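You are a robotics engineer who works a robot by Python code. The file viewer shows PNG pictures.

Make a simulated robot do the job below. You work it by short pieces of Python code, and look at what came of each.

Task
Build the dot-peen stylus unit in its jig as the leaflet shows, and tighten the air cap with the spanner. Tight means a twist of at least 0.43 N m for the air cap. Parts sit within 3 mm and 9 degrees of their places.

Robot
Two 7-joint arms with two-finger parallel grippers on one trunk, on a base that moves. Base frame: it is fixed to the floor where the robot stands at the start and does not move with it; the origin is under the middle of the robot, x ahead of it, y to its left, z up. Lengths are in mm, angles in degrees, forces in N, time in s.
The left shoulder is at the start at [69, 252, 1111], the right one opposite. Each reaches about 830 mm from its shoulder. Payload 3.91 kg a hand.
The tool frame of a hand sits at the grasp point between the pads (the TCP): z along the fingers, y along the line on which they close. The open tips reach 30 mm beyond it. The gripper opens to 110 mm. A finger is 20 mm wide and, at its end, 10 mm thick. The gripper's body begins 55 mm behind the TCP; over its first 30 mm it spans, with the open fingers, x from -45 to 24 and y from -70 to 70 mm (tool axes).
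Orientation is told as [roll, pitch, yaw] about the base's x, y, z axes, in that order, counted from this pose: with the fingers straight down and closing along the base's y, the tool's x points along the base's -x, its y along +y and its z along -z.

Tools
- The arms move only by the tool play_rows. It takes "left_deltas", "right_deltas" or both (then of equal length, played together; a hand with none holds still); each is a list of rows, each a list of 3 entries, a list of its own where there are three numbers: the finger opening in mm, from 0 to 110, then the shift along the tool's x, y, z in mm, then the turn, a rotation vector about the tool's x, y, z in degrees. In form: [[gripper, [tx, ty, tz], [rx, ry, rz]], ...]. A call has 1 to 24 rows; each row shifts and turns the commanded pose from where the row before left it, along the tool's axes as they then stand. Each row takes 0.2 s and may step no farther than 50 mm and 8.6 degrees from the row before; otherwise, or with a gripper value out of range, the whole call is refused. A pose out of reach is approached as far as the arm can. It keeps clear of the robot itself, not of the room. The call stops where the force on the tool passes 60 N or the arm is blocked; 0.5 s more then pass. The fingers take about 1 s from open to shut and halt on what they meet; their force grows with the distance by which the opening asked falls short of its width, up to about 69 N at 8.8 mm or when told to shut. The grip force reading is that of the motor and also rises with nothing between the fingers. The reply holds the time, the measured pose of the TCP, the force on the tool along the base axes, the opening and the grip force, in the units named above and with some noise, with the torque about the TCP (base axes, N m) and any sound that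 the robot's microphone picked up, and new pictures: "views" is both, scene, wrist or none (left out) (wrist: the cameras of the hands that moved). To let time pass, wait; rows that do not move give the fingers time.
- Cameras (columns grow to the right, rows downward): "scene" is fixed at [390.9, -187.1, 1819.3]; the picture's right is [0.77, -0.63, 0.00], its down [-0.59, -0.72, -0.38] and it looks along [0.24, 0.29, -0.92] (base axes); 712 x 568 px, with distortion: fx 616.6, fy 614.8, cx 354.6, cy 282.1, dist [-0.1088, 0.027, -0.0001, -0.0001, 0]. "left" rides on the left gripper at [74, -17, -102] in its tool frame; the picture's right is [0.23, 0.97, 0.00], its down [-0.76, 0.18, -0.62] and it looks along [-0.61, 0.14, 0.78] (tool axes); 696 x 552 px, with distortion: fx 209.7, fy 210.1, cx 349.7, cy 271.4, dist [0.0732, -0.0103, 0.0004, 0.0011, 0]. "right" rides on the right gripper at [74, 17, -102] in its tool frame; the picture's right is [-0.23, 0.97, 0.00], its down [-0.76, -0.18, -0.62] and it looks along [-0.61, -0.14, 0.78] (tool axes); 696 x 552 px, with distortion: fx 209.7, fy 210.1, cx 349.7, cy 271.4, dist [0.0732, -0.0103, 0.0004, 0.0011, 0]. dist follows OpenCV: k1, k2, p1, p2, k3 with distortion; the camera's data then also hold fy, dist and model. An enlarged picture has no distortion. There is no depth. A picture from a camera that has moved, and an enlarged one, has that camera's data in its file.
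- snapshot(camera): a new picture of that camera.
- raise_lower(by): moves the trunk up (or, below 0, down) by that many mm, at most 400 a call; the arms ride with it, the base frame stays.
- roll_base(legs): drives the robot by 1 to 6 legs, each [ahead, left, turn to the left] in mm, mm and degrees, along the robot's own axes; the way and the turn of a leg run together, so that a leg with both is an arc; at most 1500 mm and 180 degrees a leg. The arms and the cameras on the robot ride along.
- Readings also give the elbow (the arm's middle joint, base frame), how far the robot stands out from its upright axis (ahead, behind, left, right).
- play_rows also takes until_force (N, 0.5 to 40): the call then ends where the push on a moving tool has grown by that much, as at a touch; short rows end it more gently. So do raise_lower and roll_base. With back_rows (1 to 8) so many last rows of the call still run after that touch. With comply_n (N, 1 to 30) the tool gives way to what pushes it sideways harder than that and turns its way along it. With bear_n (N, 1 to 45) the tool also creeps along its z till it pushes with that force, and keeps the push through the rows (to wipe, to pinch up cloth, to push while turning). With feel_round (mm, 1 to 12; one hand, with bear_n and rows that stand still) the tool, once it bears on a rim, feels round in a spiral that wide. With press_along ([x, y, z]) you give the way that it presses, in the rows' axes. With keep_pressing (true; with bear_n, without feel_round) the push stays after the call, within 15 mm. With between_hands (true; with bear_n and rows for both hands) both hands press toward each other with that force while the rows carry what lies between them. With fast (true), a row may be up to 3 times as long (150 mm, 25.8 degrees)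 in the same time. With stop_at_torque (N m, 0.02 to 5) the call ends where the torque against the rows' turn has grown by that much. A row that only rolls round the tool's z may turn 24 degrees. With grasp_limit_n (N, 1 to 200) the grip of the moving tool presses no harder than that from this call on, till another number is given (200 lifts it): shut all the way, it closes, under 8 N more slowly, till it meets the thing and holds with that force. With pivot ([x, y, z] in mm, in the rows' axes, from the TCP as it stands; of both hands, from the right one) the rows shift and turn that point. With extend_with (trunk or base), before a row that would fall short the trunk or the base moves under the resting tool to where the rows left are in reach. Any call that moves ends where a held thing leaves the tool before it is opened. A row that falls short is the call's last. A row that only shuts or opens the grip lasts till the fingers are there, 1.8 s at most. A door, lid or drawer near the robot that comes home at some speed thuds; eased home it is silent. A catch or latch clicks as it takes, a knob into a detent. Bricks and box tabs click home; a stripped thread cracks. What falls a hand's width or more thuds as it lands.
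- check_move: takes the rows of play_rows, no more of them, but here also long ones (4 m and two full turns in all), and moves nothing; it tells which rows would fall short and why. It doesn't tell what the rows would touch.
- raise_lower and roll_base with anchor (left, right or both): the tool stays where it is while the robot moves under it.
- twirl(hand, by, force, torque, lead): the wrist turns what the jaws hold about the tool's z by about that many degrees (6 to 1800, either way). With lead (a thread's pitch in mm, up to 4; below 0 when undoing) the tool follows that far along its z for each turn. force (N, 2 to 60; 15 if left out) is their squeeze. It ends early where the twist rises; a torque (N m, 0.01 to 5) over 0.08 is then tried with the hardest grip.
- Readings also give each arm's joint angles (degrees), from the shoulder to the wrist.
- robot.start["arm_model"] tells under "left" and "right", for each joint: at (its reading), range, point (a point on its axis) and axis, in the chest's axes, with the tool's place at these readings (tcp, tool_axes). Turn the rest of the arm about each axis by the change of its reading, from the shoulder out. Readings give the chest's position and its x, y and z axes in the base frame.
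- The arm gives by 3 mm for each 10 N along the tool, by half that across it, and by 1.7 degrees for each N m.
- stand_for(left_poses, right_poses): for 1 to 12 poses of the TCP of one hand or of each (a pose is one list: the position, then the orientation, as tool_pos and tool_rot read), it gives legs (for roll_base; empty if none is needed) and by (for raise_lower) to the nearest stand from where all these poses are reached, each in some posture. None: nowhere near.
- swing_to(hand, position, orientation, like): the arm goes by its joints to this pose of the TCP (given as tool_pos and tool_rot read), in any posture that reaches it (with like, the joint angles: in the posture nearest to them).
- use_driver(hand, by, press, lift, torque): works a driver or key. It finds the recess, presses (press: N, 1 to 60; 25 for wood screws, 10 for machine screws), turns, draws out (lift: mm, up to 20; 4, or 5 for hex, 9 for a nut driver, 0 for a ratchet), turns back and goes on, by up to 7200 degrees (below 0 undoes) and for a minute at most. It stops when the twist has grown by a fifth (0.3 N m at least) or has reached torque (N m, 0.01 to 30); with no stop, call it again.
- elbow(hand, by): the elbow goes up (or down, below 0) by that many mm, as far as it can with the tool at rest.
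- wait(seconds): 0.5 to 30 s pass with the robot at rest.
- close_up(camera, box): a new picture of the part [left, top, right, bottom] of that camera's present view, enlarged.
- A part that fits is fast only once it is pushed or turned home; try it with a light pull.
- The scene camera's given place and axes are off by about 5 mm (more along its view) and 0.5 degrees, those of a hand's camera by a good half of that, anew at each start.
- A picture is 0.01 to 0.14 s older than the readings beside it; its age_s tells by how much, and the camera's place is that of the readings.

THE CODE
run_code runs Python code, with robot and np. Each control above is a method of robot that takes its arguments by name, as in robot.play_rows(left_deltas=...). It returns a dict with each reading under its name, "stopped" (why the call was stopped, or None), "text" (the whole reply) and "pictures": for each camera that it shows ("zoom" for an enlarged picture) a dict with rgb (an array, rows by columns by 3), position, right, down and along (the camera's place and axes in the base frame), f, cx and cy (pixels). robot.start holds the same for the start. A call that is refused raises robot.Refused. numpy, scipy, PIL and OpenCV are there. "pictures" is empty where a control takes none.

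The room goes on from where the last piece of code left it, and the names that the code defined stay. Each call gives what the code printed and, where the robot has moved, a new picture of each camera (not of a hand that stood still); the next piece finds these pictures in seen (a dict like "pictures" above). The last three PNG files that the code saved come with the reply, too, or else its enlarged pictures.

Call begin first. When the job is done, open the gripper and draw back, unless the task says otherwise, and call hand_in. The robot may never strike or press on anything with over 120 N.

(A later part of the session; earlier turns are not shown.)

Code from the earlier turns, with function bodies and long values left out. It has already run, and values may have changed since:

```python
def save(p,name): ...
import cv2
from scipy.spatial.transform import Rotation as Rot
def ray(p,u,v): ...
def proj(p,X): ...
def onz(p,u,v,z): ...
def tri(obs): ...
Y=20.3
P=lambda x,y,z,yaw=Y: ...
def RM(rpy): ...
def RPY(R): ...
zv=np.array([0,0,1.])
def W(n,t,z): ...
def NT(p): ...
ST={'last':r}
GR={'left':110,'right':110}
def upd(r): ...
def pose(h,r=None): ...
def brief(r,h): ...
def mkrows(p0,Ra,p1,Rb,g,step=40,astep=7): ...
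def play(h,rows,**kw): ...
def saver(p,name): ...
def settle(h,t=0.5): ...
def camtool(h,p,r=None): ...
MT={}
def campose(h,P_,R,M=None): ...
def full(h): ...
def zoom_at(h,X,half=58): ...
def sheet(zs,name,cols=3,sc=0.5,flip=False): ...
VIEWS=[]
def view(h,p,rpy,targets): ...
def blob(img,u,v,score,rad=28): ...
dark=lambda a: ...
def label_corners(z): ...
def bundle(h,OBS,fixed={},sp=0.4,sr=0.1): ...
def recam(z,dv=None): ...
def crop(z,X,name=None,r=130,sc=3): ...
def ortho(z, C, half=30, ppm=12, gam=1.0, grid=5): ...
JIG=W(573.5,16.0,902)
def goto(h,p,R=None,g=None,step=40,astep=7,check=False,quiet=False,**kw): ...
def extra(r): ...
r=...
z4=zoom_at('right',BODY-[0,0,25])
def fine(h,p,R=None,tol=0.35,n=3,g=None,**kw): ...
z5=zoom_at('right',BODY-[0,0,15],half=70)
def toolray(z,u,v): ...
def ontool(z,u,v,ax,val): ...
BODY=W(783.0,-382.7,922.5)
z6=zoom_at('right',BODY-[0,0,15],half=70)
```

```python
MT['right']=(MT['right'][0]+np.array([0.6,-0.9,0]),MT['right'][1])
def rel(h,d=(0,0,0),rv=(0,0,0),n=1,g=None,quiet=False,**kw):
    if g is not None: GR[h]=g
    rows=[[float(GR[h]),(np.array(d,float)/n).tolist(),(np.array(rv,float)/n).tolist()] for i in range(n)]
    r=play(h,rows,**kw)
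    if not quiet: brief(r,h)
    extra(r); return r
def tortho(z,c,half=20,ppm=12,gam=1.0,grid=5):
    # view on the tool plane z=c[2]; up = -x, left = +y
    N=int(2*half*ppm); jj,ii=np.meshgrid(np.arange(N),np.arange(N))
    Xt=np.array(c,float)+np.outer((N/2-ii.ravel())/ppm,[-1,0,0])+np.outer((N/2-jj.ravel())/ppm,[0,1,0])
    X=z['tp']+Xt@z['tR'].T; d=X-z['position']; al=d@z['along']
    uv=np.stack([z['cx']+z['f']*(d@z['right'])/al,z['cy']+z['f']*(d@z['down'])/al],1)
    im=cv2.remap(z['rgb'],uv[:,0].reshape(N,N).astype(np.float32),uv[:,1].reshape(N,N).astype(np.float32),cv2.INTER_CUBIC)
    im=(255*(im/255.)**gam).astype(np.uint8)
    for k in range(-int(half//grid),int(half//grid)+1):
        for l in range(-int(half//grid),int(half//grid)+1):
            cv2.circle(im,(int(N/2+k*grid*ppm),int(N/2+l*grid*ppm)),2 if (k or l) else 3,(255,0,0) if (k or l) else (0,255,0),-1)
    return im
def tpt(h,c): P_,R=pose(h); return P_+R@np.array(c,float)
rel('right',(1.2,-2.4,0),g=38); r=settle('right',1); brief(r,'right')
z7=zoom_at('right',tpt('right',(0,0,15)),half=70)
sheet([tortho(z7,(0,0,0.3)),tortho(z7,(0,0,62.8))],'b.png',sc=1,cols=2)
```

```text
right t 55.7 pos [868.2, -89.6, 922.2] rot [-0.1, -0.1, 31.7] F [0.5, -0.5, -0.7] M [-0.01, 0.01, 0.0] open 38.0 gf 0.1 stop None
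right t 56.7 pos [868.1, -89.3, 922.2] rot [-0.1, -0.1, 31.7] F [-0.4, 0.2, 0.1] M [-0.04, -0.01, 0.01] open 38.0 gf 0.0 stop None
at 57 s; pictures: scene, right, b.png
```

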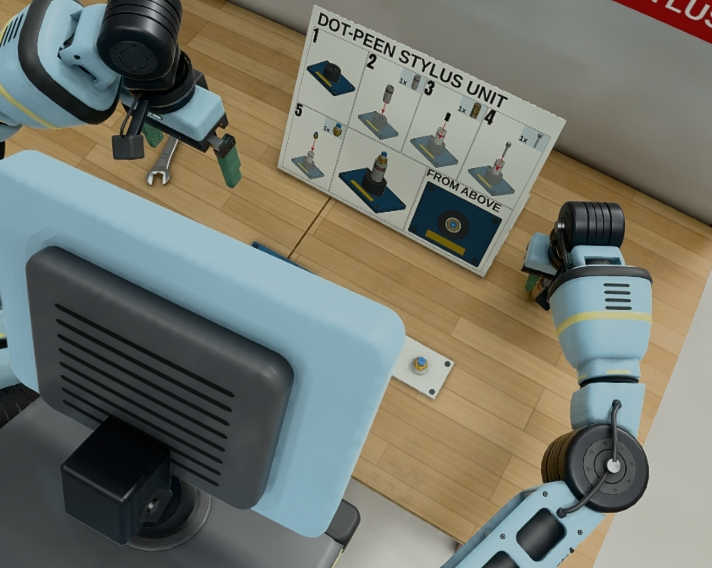

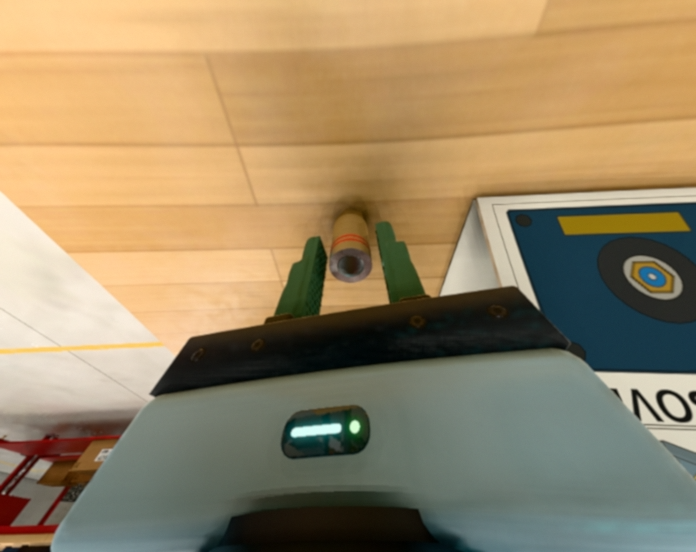

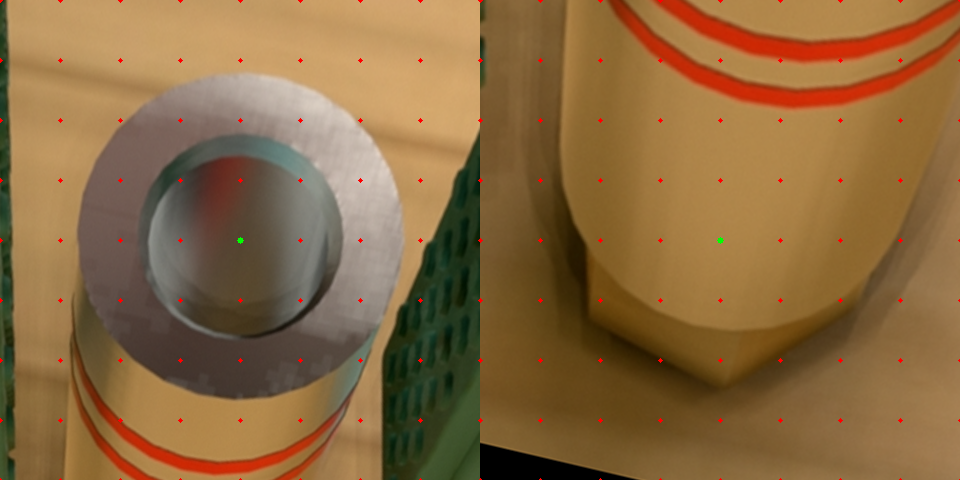

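```python
rel('right',g=0,n=1,grasp_limit_n=40); r=settle('right',0.5); brief(r,'right')
ZG=pose('right')[0][2]
rel('right',(0,0,-20),n=2); rel('right',(0,0,-70),n=3); r=settle('right',0.5); brief(r,'right')
z8=zoom_at('right',tpt('right',(0,0,15)),half=70)
save(z8,'a.png')
sheet([tortho(z8,(0,0,-0.3)),tortho(z8,(0,0,62.2))],'b.png',sc=1,cols=2)
```

```text
right t 58.0 pos [868.0, -89.2, 922.2] rot [0.0, -0.1, 31.7] F [0.7, -0.6, 0.9] M [-0.02, -0.01, 0.03] open 26.6 gf 41.2 stop None
right t 58.5 pos [868.0, -89.2, 922.2] rot [0.0, -0.1, 31.7] F [0.0, 0.2, 0.6] M [-0.01, 0.03, 0.0] open 26.6 gf 40.5 stop None
right t 59.3 pos [869.5, -88.3, 941.5] rot [0.0, -0.1, 31.7] F [-0.3, 0.7, -2.2] M [0.02, -0.03, 0.01] open 26.6 gf 40.4 stop None
right t 60.2 pos [868.4, -87.7, 1012.1] rot [0.0, -0.1, 31.7] F [0.5, 0.4, -1.5] M [-0.02, 0.02, -0.02] open 26.6 gf 41.1 stop None
right t 60.7 pos [868.8, -87.9, 1011.6] rot [0.0, -0.1, 31.7] F [-0.1, -0.5, -2.3] M [-0.03, 0.01, -0.01] open 26.6 gf 40.6 stop None
at 61 s; pictures: scene, right, a.png, b.png
```

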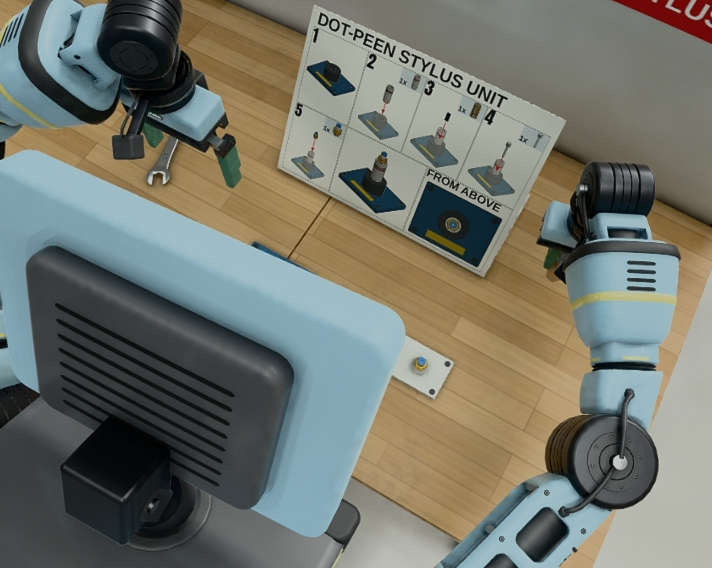

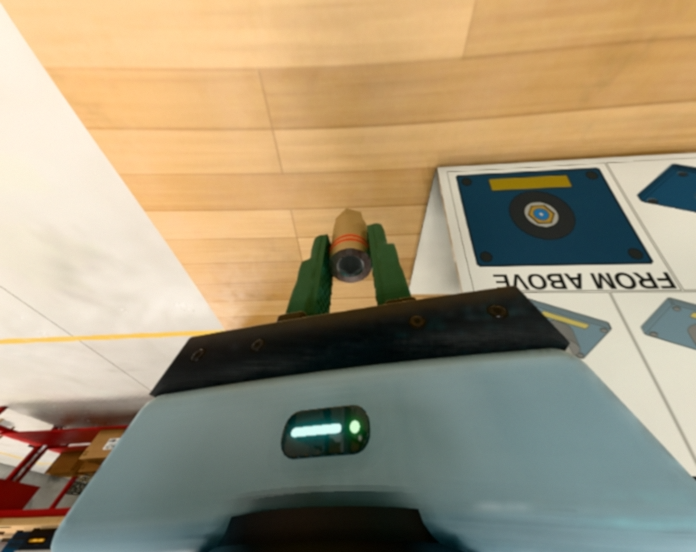

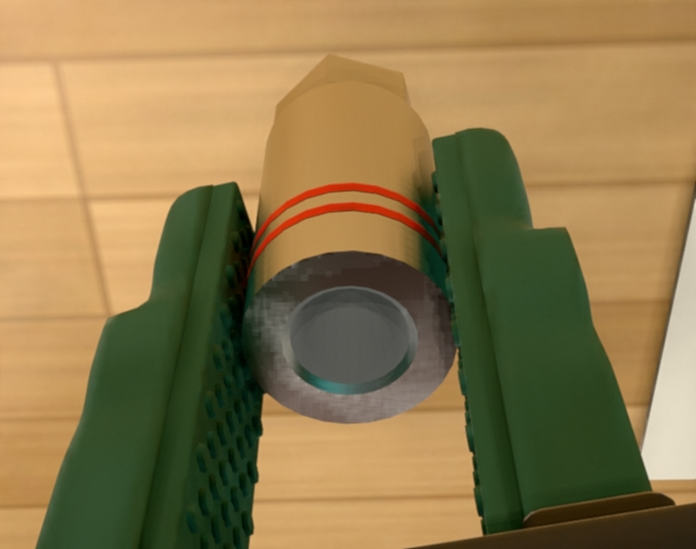

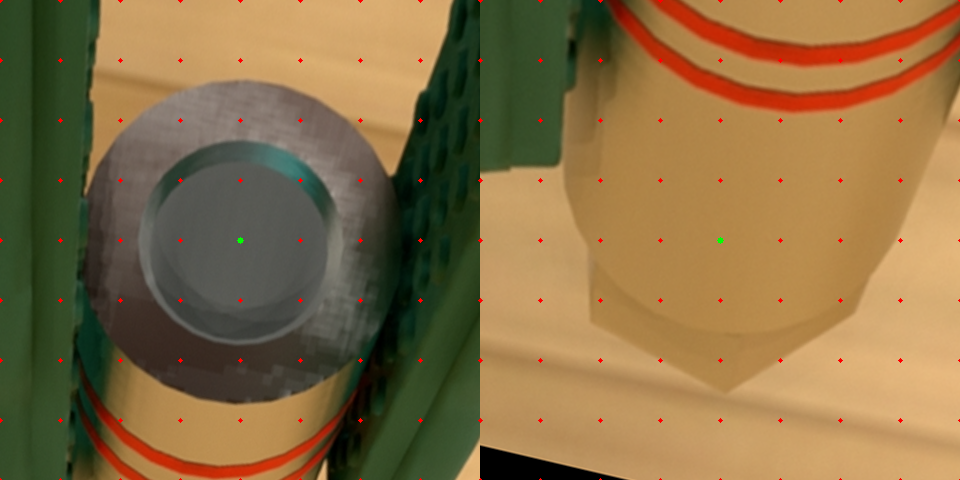

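```python
goto('left',W(620,330,1100),[0,0,Y],check=True)
r=goto('left',W(620,330,1100),[0,0,Y]); print(r['left_joint angles'])
goto('right',W(600,-330,1020),[0,0,Y-1.5],check=True)
goto('right',W(600,-330,1020),[0,0,Y-1.5],step=30)
goto('right',JIG+[0,0,100],[0,0,Y-1.5],check=True)
r=goto('right',JIG+[0,0,100],[0,0,Y-1.5],step=30); r=settle('right',1); brief(r,'right'); print(r['right_joint angles'],NT(pose('right')[0]))
z9=zoom_at('right',JIG,half=70); save(z9,'a.png')
d=pose('right')[0][2]-902
sheet([tortho(z9,(0,0,d),half=32,ppm=10,gam=.7),tortho(z9,(0,0,62.2),half=32,ppm=10)],'b.png',sc=1,cols=2)
```

```text
every row is in reach
left t 62.6 pos [467.4, 524.4, 1100.5] rot [-0.2, 0.2, 20.3] F [-0.2, 0.1, 0.8] M [-0.01, 0.02, 0.0] open 110.2 gf 0.0 stop None
[141.2, 63.6, -90.5, 82.8, 98.1, -110.6, 20.2]
every row is in reach
right t 64.5 pos [675.5, -102.5, 1019.9] rot [-0.1, 0.1, 19.0] F [-1.0, 0.4, -1.9] M [-0.01, 0.01, 0.03] open 26.6 gf 40.8 stop None
every row is in reach
right t 67.4 pos [532.1, 211.6, 1003.7] rot [-0.2, -0.1, 18.9] F [0.1, 0.2, -1.3] M [0.0, 0.02, 0.0] open 26.6 gf 40.7 stop None
right t 68.4 pos [532.3, 211.2, 1003.6] rot [-0.1, 0.0, 18.9] F [0.3, 0.4, -2.0] M [0.01, -0.02, 0.0] open 26.6 gf 40.9 stop None
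[127.9, -12.7, -85.3, 68.2, -83.2, 95.9, -96.6] [ 572.5111   13.4083 1003.6   ]
at 68 s; pictures: scene, right, left, a.png, b.png
```

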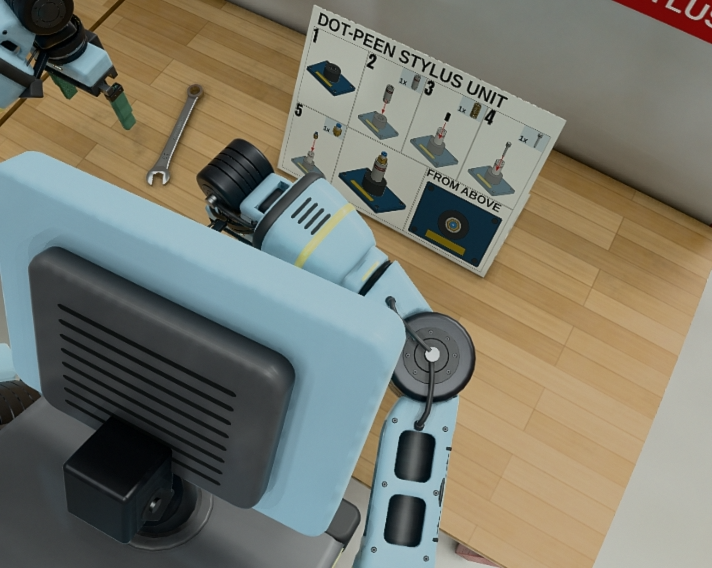

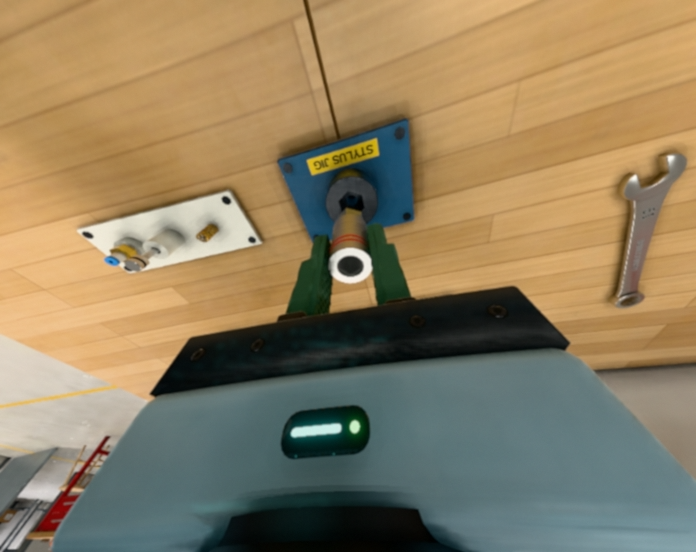

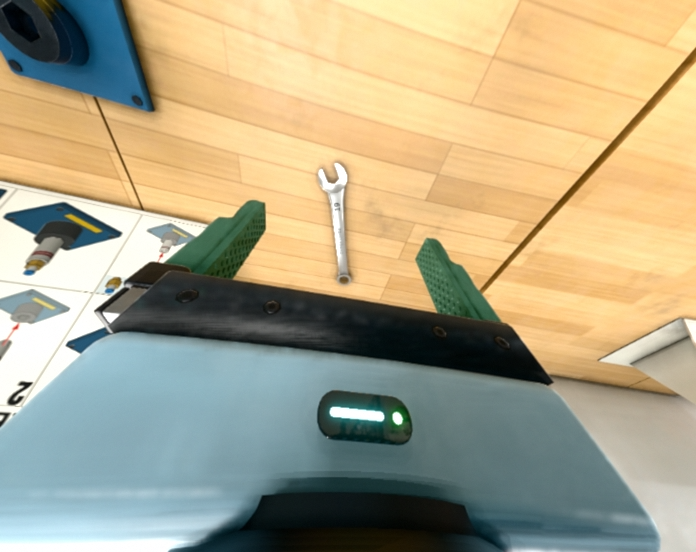

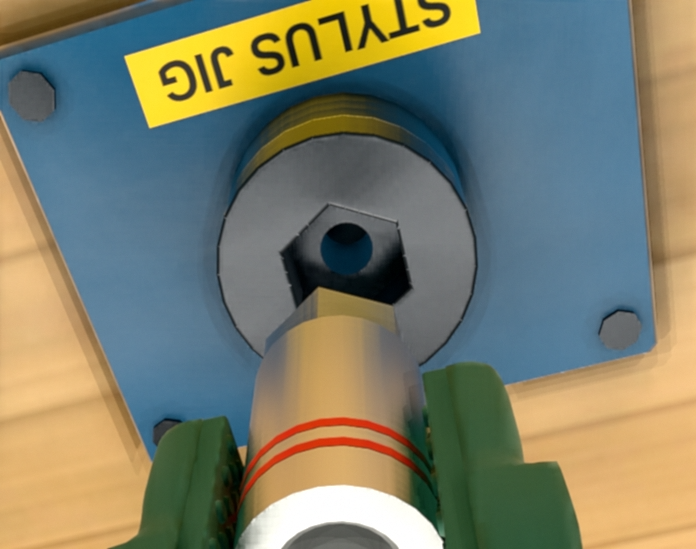

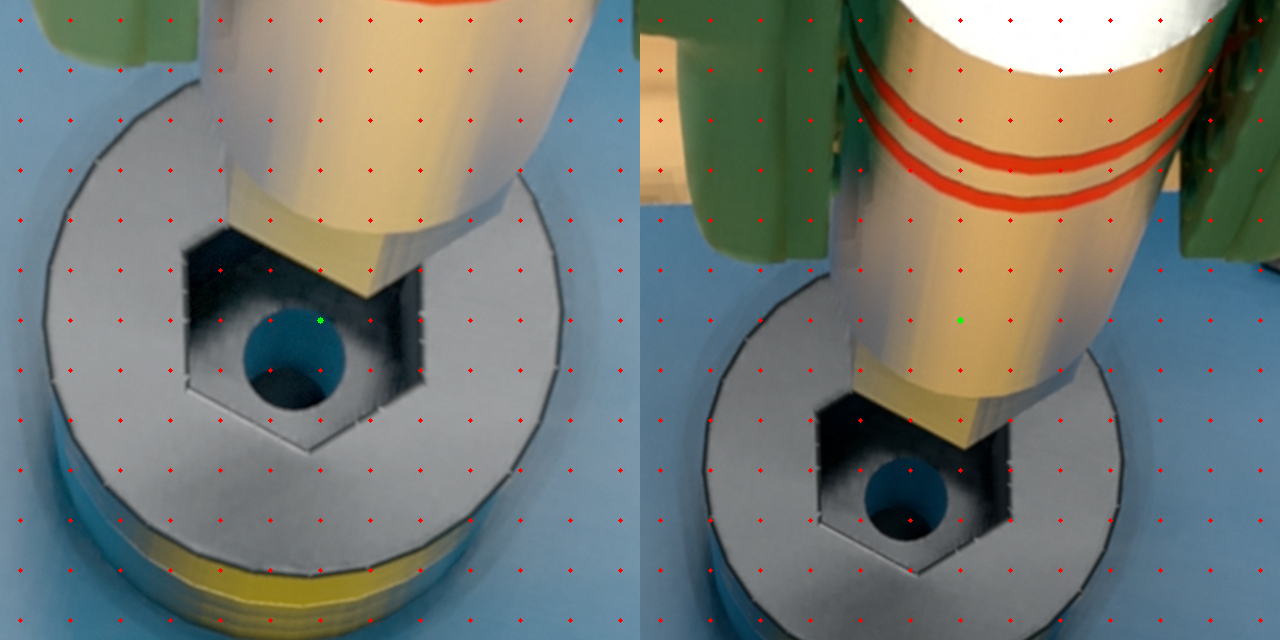

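```python
rel('right',(-0.4,1.7,35),n=3); r=settle('right',1); brief(r,'right')
def look2(h,zt,dz,half=32,ppm=10,zh=70,gam=0.8):
    P_=pose(h)[0]; z=zoom_at(h,tpt(h,(0,0,P_[2]-zt)),half=zh); save(z,'a.png')
    sheet([tortho(z,(0,0,P_[2]-zt),half=half,ppm=ppm,gam=gam),tortho(z,(0,0,dz),half=half,ppm=ppm,gam=gam)],'b.png',sc=1,cols=2); return z
z=look2('right',902,62.2)
```

```text
right t 69.3 pos [533.3, 215.6, 966.0] rot [-0.1, 0.0, 18.9] F [0.4, 0.5, -2.5] M [0.0, 0.0, 0.0] open 26.6 gf 40.6 stop None
right t 70.3 pos [533.4, 215.3, 966.3] rot [-0.1, 0.0, 18.9] F [0.3, -0.2, -1.5] M [0.0, -0.04, 0.02] open 26.6 gf 41.2 stop None
at 70 s; pictures: scene, right, a.png, b.png
```

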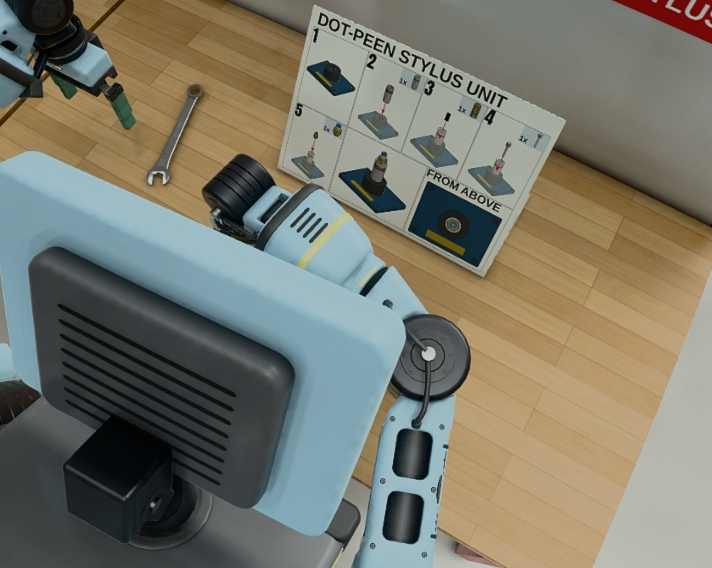

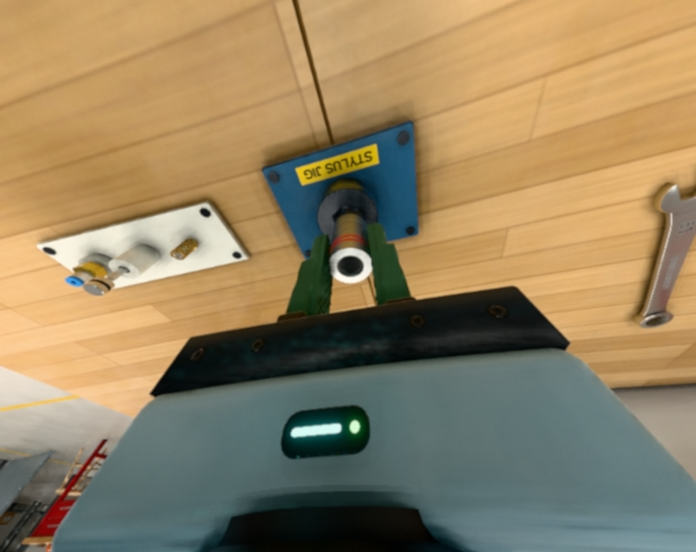

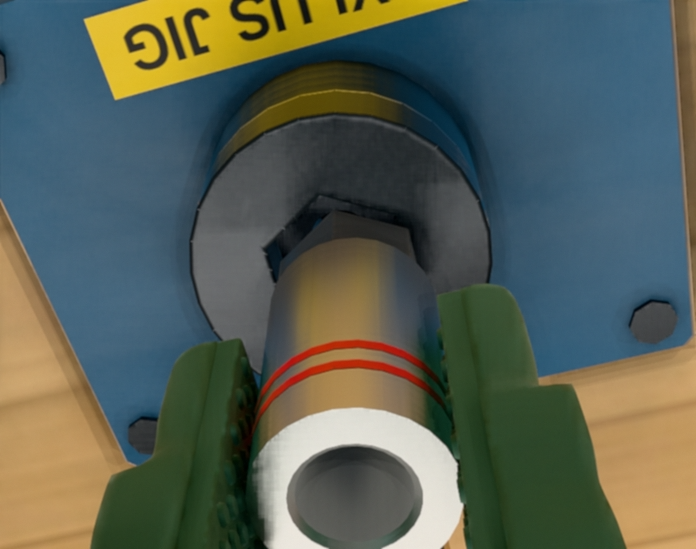

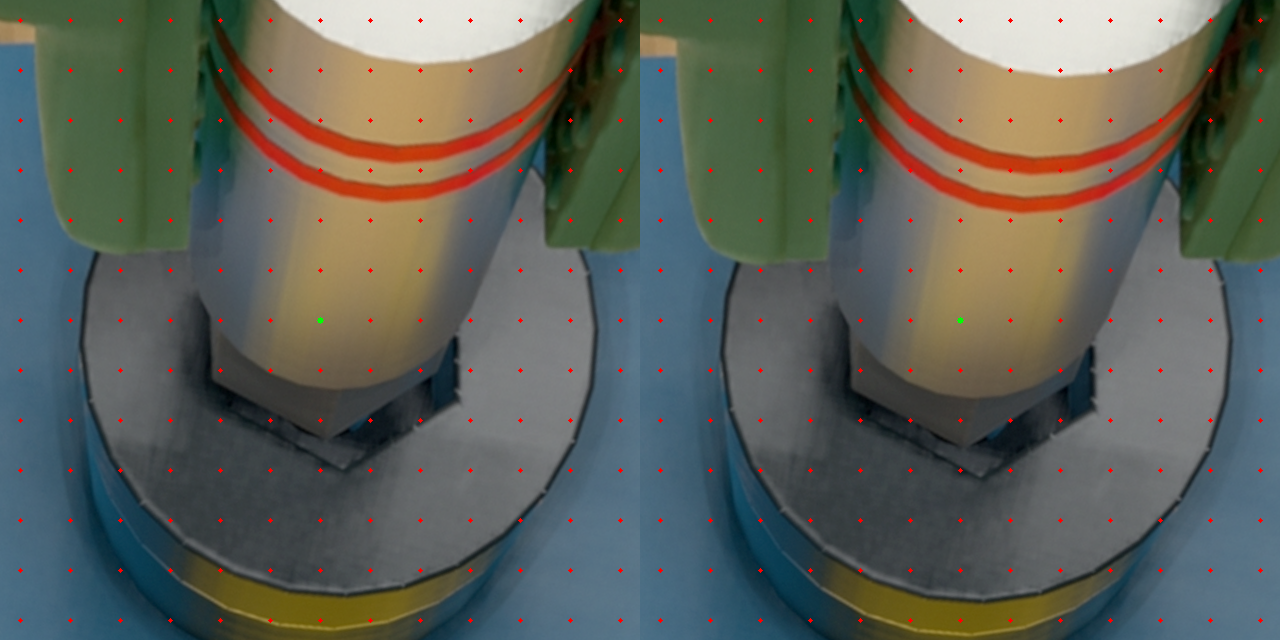

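```python
rel('right',(1.5,-1.6,0)); r=settle('right',0.7); brief(r,'right')
z=look2('right',902,62.2)
```

```text
right t 70.8 pos [533.3, 213.0, 967.8] rot [-0.1, -0.1, 18.9] F [-0.7, -0.2, -2.9] M [0.0, 0.02, 0.0] open 26.6 gf 40.9 stop None
right t 71.5 pos [533.3, 213.1, 967.8] rot [-0.1, 0.0, 18.9] F [-0.6, 0.1, -1.6] M [0.0, -0.02, 0.01] open 26.6 gf 40.9 stop None
at 72 s; pictures: scene, a.png, b.png
```

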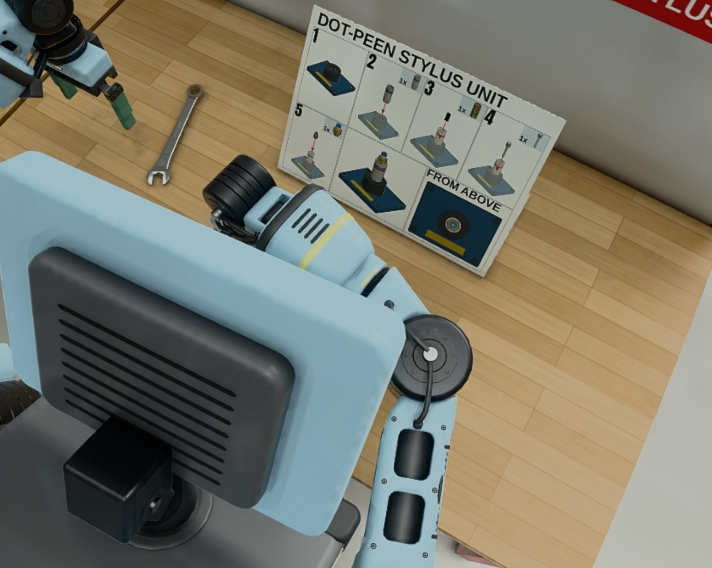

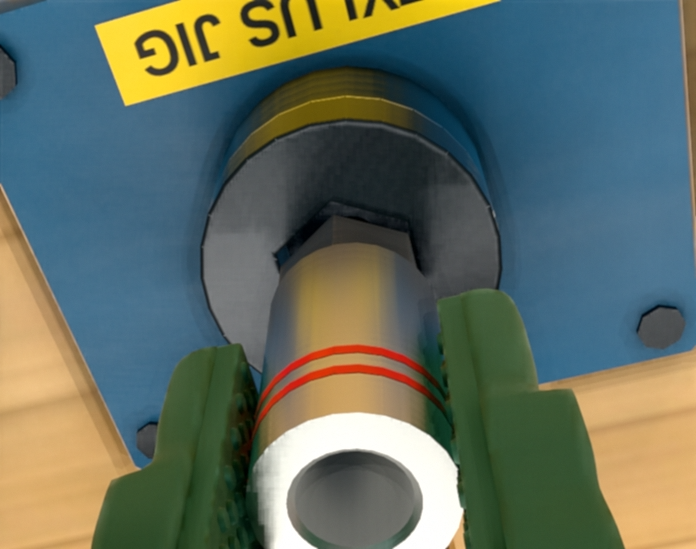

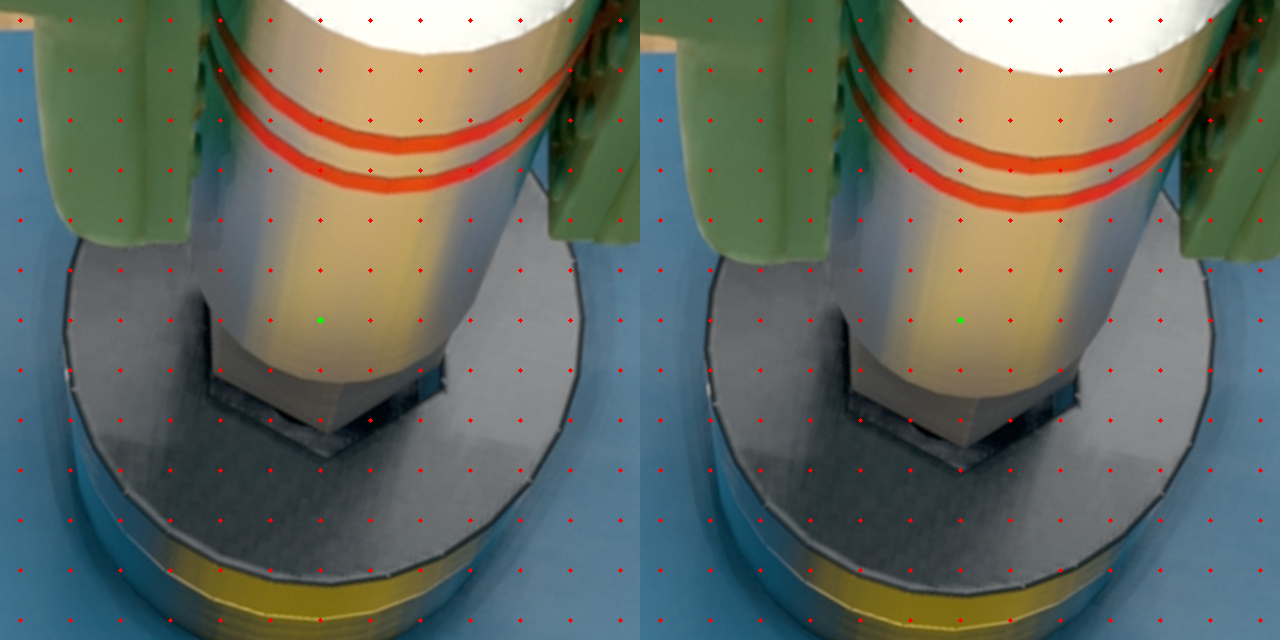

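```python
r=rel('right',(0.2,-0.2,22),n=14,until_force=6); r=settle('right',0.7); brief(r,'right')
z=look2('right',902,62.2)
```

```text
STOPPED stopped in row 12 (right hand): the force on the tool changed by as much as was asked; the commanded pose now lies on the row's line, as far along as the tool got
right t 74.5 pos [532.1, 213.1, 952.6] rot [-0.1, -0.1, 18.9] F [0.6, 0.4, 0.3] M [0.01, -0.03, 0.02] open 26.6 gf 40.7 stop stopped in row 12 (right hand): the force on the tool changed by as much as was asked; the commanded pose now lies on the row's line, as far along as the tool got
  >> stopped in row 12 (right hand): the force on the tool changed by as much as was asked; the commanded pose now lies on the row's line, as far along as the tool got
right t 75.2 pos [532.1, 213.1, 952.6] rot [-0.1, -0.1, 18.9] F [0.8, 0.0, 0.0] M [0.0, -0.02, 0.02] open 26.6 gf 40.8 stop None
at 75 s; pictures: scene, right, a.png, b.png
```

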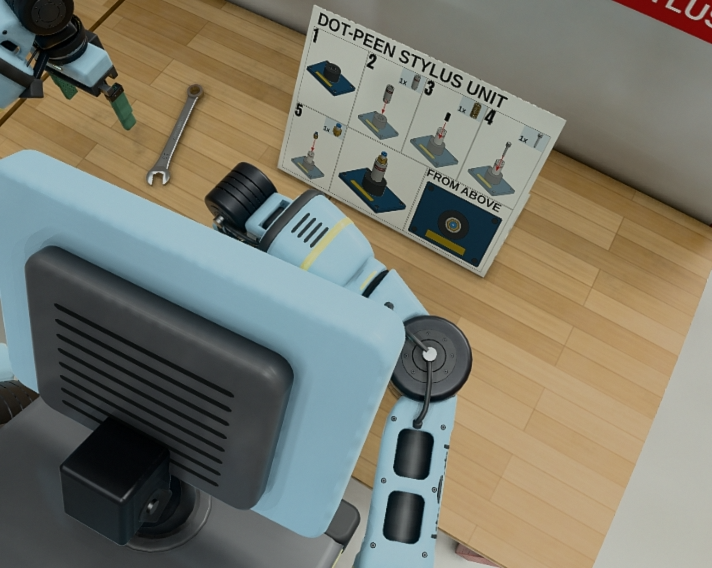

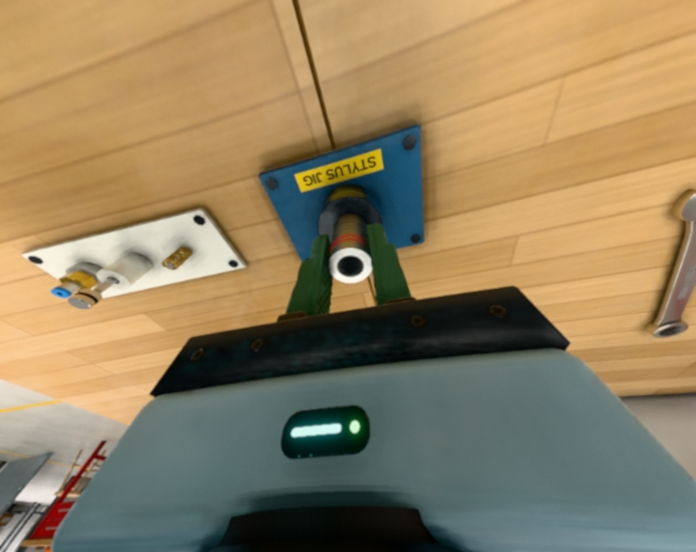

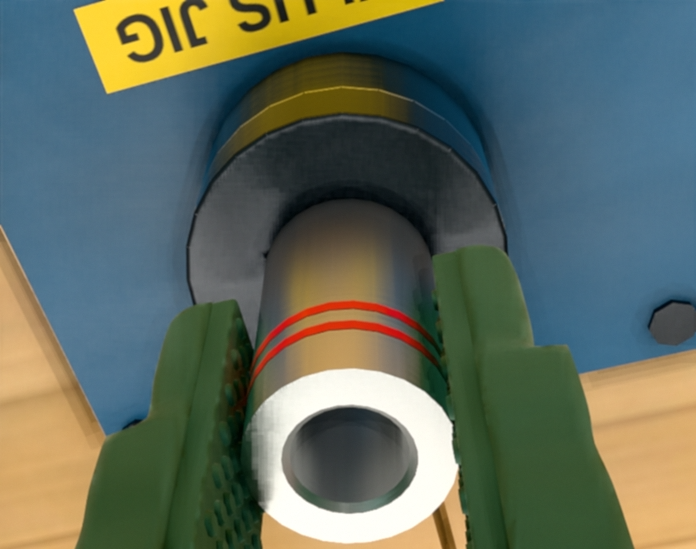

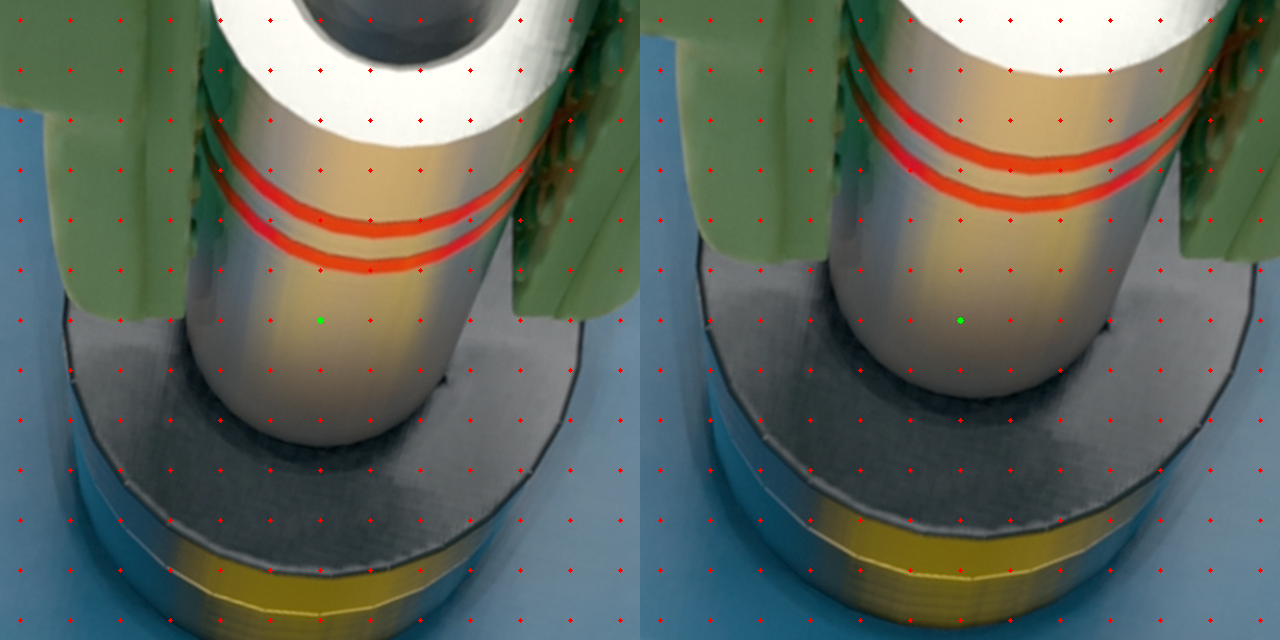

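```python
r=rel('right',(0,0,6),n=8,until_force=12); r=settle('right',0.5); brief(r,'right')
if r['right_wrist_force'][2]>3: rel('right',(0,0,-0.3*(r['right_wrist_force'][2])))
print('z',pose('right')[0][2])
rel('right',g=50); rel('right',(0,0,-60),n=4); r=settle('right',0.7); brief(r,'right')
z=look2('right',952.6,pose('right')[0][2]-902)
```

```text
STOPPED stopped in row 8 (right hand): the force on the tool changed by as much as was asked; the commanded pose now lies on the row's line, as far along as the tool got
right t 77.7 pos [532.1, 213.1, 952.6] rot [-0.1, -0.1, 18.9] F [-0.4, -0.7, -0.1] M [0.03, 0.0, 0.03] open 26.6 gf 41.0 stop stopped in row 8 (right hand): the force on the tool changed by as much as was asked; the commanded pose now lies on the row's line, as far along as the tool got
  >> stopped in row 8 (right hand): the force on the tool changed by as much as was asked; the commanded pose now lies on the row's line, as far along as the tool got
right t 78.2 pos [532.0, 213.0, 952.6] rot [-0.1, -0.3, 18.7] F [2.1, 0.5, 0.6] M [0.06, -0.08, -0.05] open 26.6 gf 40.8 stop None
z 952.6
right t 78.7 pos [531.3, 215.1, 952.0] rot [-0.1, -0.3, 18.7] F [0.1, 0.8, 0.8] M [0.0, 0.0, 0.03] open 49.6 gf 0.1 stop None
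right t 80.1 pos [532.9, 213.1, 1011.6] rot [-0.1, -0.2, 18.7] F [0.3, 0.6, 0.0] M [0.03, -0.03, 0.03] open 49.6 gf 0.1 stop None
right t 80.8 pos [532.9, 213.2, 1011.8] rot [-0.1, -0.3, 18.7] F [-0.3, 0.3, 0.9] M [0.02, -0.02, -0.03] open 49.6 gf 0.1 stop None
at 81 s; pictures: scene, right, a.png, b.png
```

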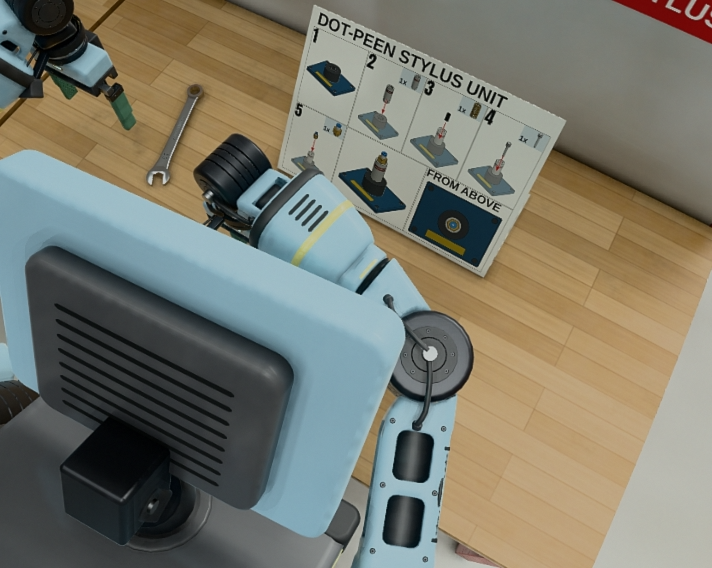

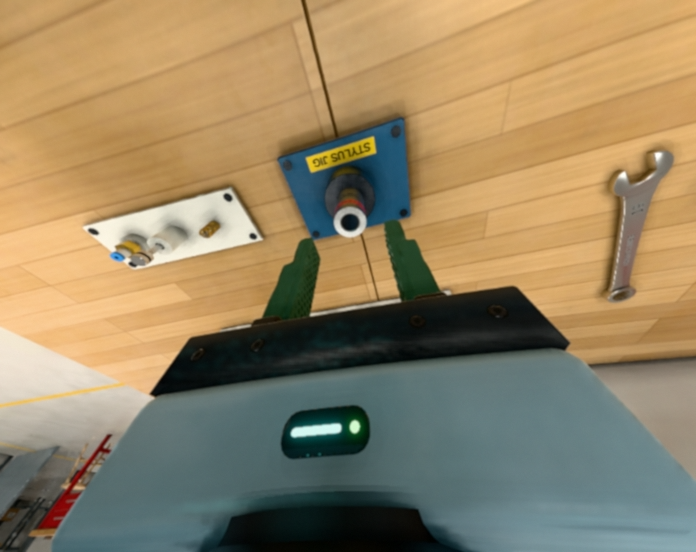

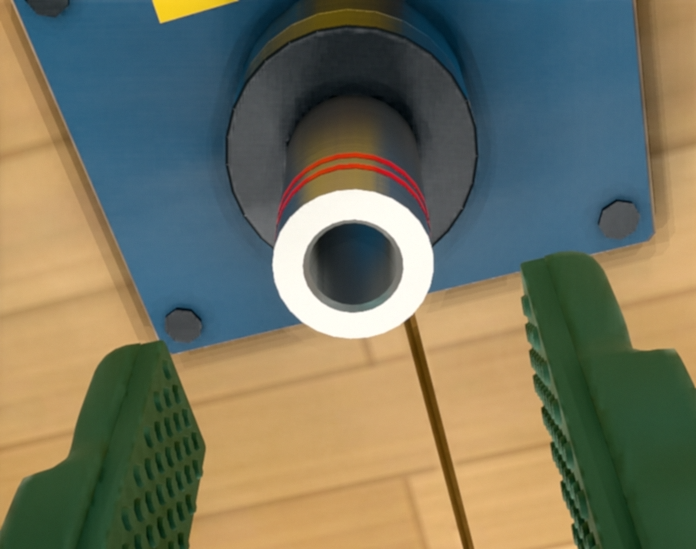

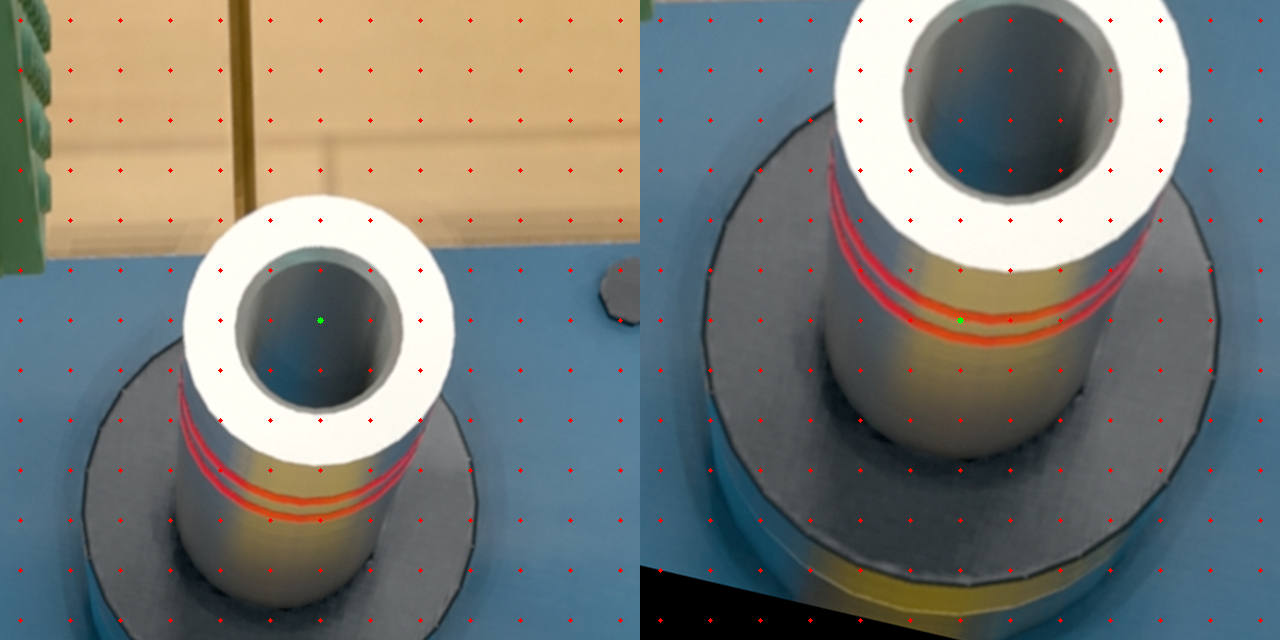

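```python
TOP=W(573.3,15.2,952.7)
def side(z,C,hw=20,z0=860,z1=935,ppm=8,gam=1.0):
    # view on the upright plane through C that faces the camera
    f=(C-z['position'])*[1,1,0]; f/=np.linalg.norm(f); rt=np.array([f[1],-f[0],0])
    Nw=int(2*hw*ppm);Nh=int((z1-z0)*ppm); jj,ii=np.meshgrid(np.arange(Nw),np.arange(Nh))
    X=C*[1,1,0]+np.outer((jj.ravel()-Nw/2)/ppm,rt)+np.outer(z1-ii.ravel()/ppm,zv)
    d=X-z['position']; al=d@z['along']
    uv=np.stack([z['cx']+z['f']*(d@z['right'])/al,z['cy']+z['f']*(d@z['down'])/al],1)
    im=cv2.remap(z['rgb'],uv[:,0].reshape(Nh,Nw).astype(np.float32),uv[:,1].reshape(Nh,Nw).astype(np.float32),cv2.INTER_CUBIC)
    im=(255*(im/255.)**gam).astype(np.uint8)
    for zz in range(int(np.ceil(z0/5)*5),int(z1),5):
        y=int((z1-zz)*ppm)
        for k in range(-int(hw//5),int(hw//5)+1): cv2.circle(im,(int(Nw/2+5*k*ppm),y),1 if k else 2,(255,0,0),-1)
        if zz%10==0: cv2.putText(im,str(zz),(2,y+4),0,0.4,(0,0,255),1)
    return im
SPR=W(574,-159,890);STY=W(574.1,-214.2,915);CAP=W(574.2,-269.5,898.6)
sheet([side(VIEWS[i]['tray'],C,z0=855,z1=935,ppm=6,hw=20) for i in (3,8) for C in (SPR,STY,CAP)],'a.png',sc=1,cols=3)
sheet([ortho(VIEWS[i]['tray'],C,half=12,ppm=10) for C in (SPR,STY,CAP) for i in (0,1,3,7)],'b.png',sc=1,cols=4)
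```

```text
at 81 s; pictures: a.png, b.png
```

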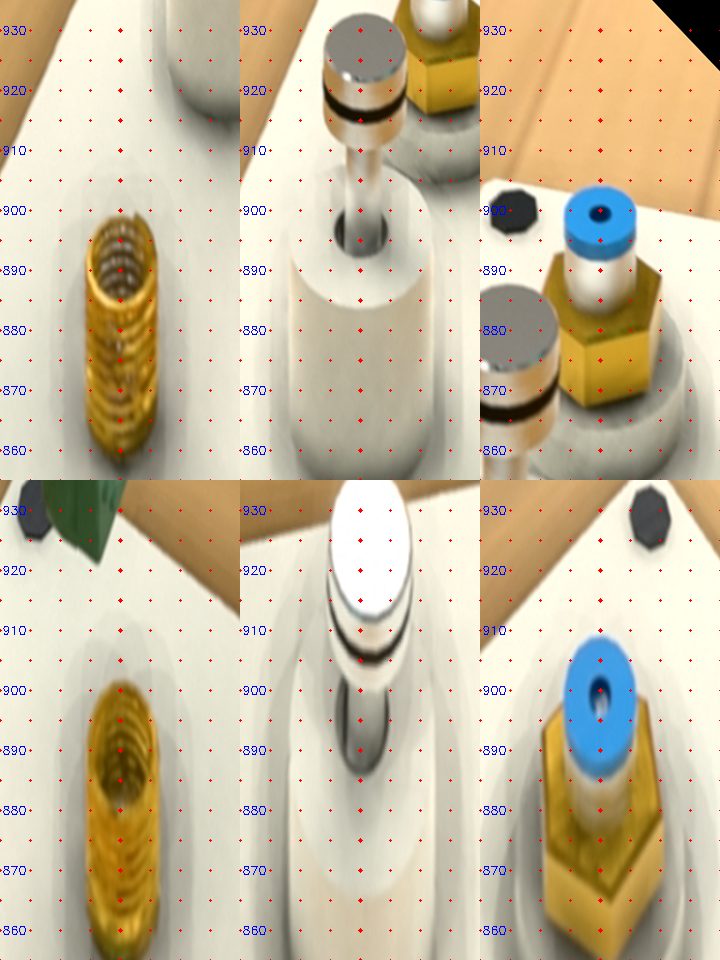

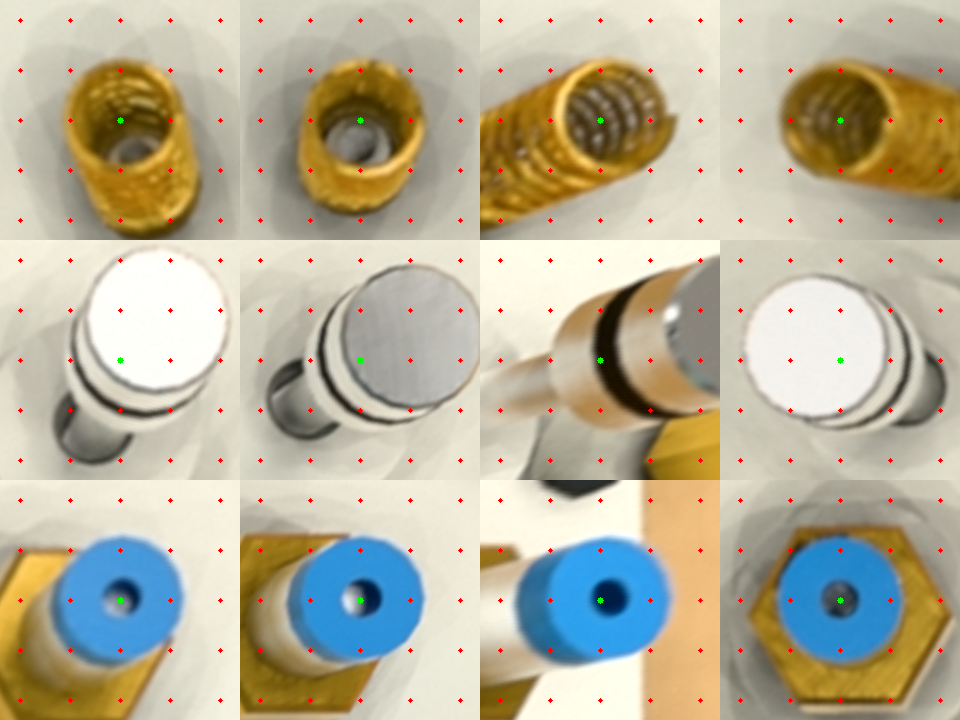

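```python
SPR=W(574,-159.3,891.3)
goto('right',SPR*[1,1,0]+[0,0,1010],[0,0,Y],g=28,step=30)
goto('right',SPR*[1,1,0]+[0,0,928],[0,0,Y],step=20); r=settle('right',1); brief(r,'right')
z=look2('right',891.3,pose('right')[0][2]-866,half=20,ppm=14,zh=58,gam=1)
```

```text
right t 82.5 pos [592.8, 49.5, 1009.4] rot [0.4, 0.2, 20.5] F [0.6, -0.1, -0.2] M [-0.02, -0.04, 0.01] open 28.0 gf 0.1 stop None
right t 83.8 pos [594.1, 50.4, 928.2] rot [-0.3, 0.2, 20.1] F [-0.7, 0.9, -1.0] M [0.0, 0.01, -0.01] open 28.0 gf 0.0 stop None
right t 84.8 pos [594.1, 50.3, 928.7] rot [-0.3, 0.2, 20.1] F [0.6, -0.8, 0.1] M [-0.03, -0.01, 0.0] open 28.0 gf 0.0 stop None
at 85 s; pictures: scene, right, a.png, b.png
```

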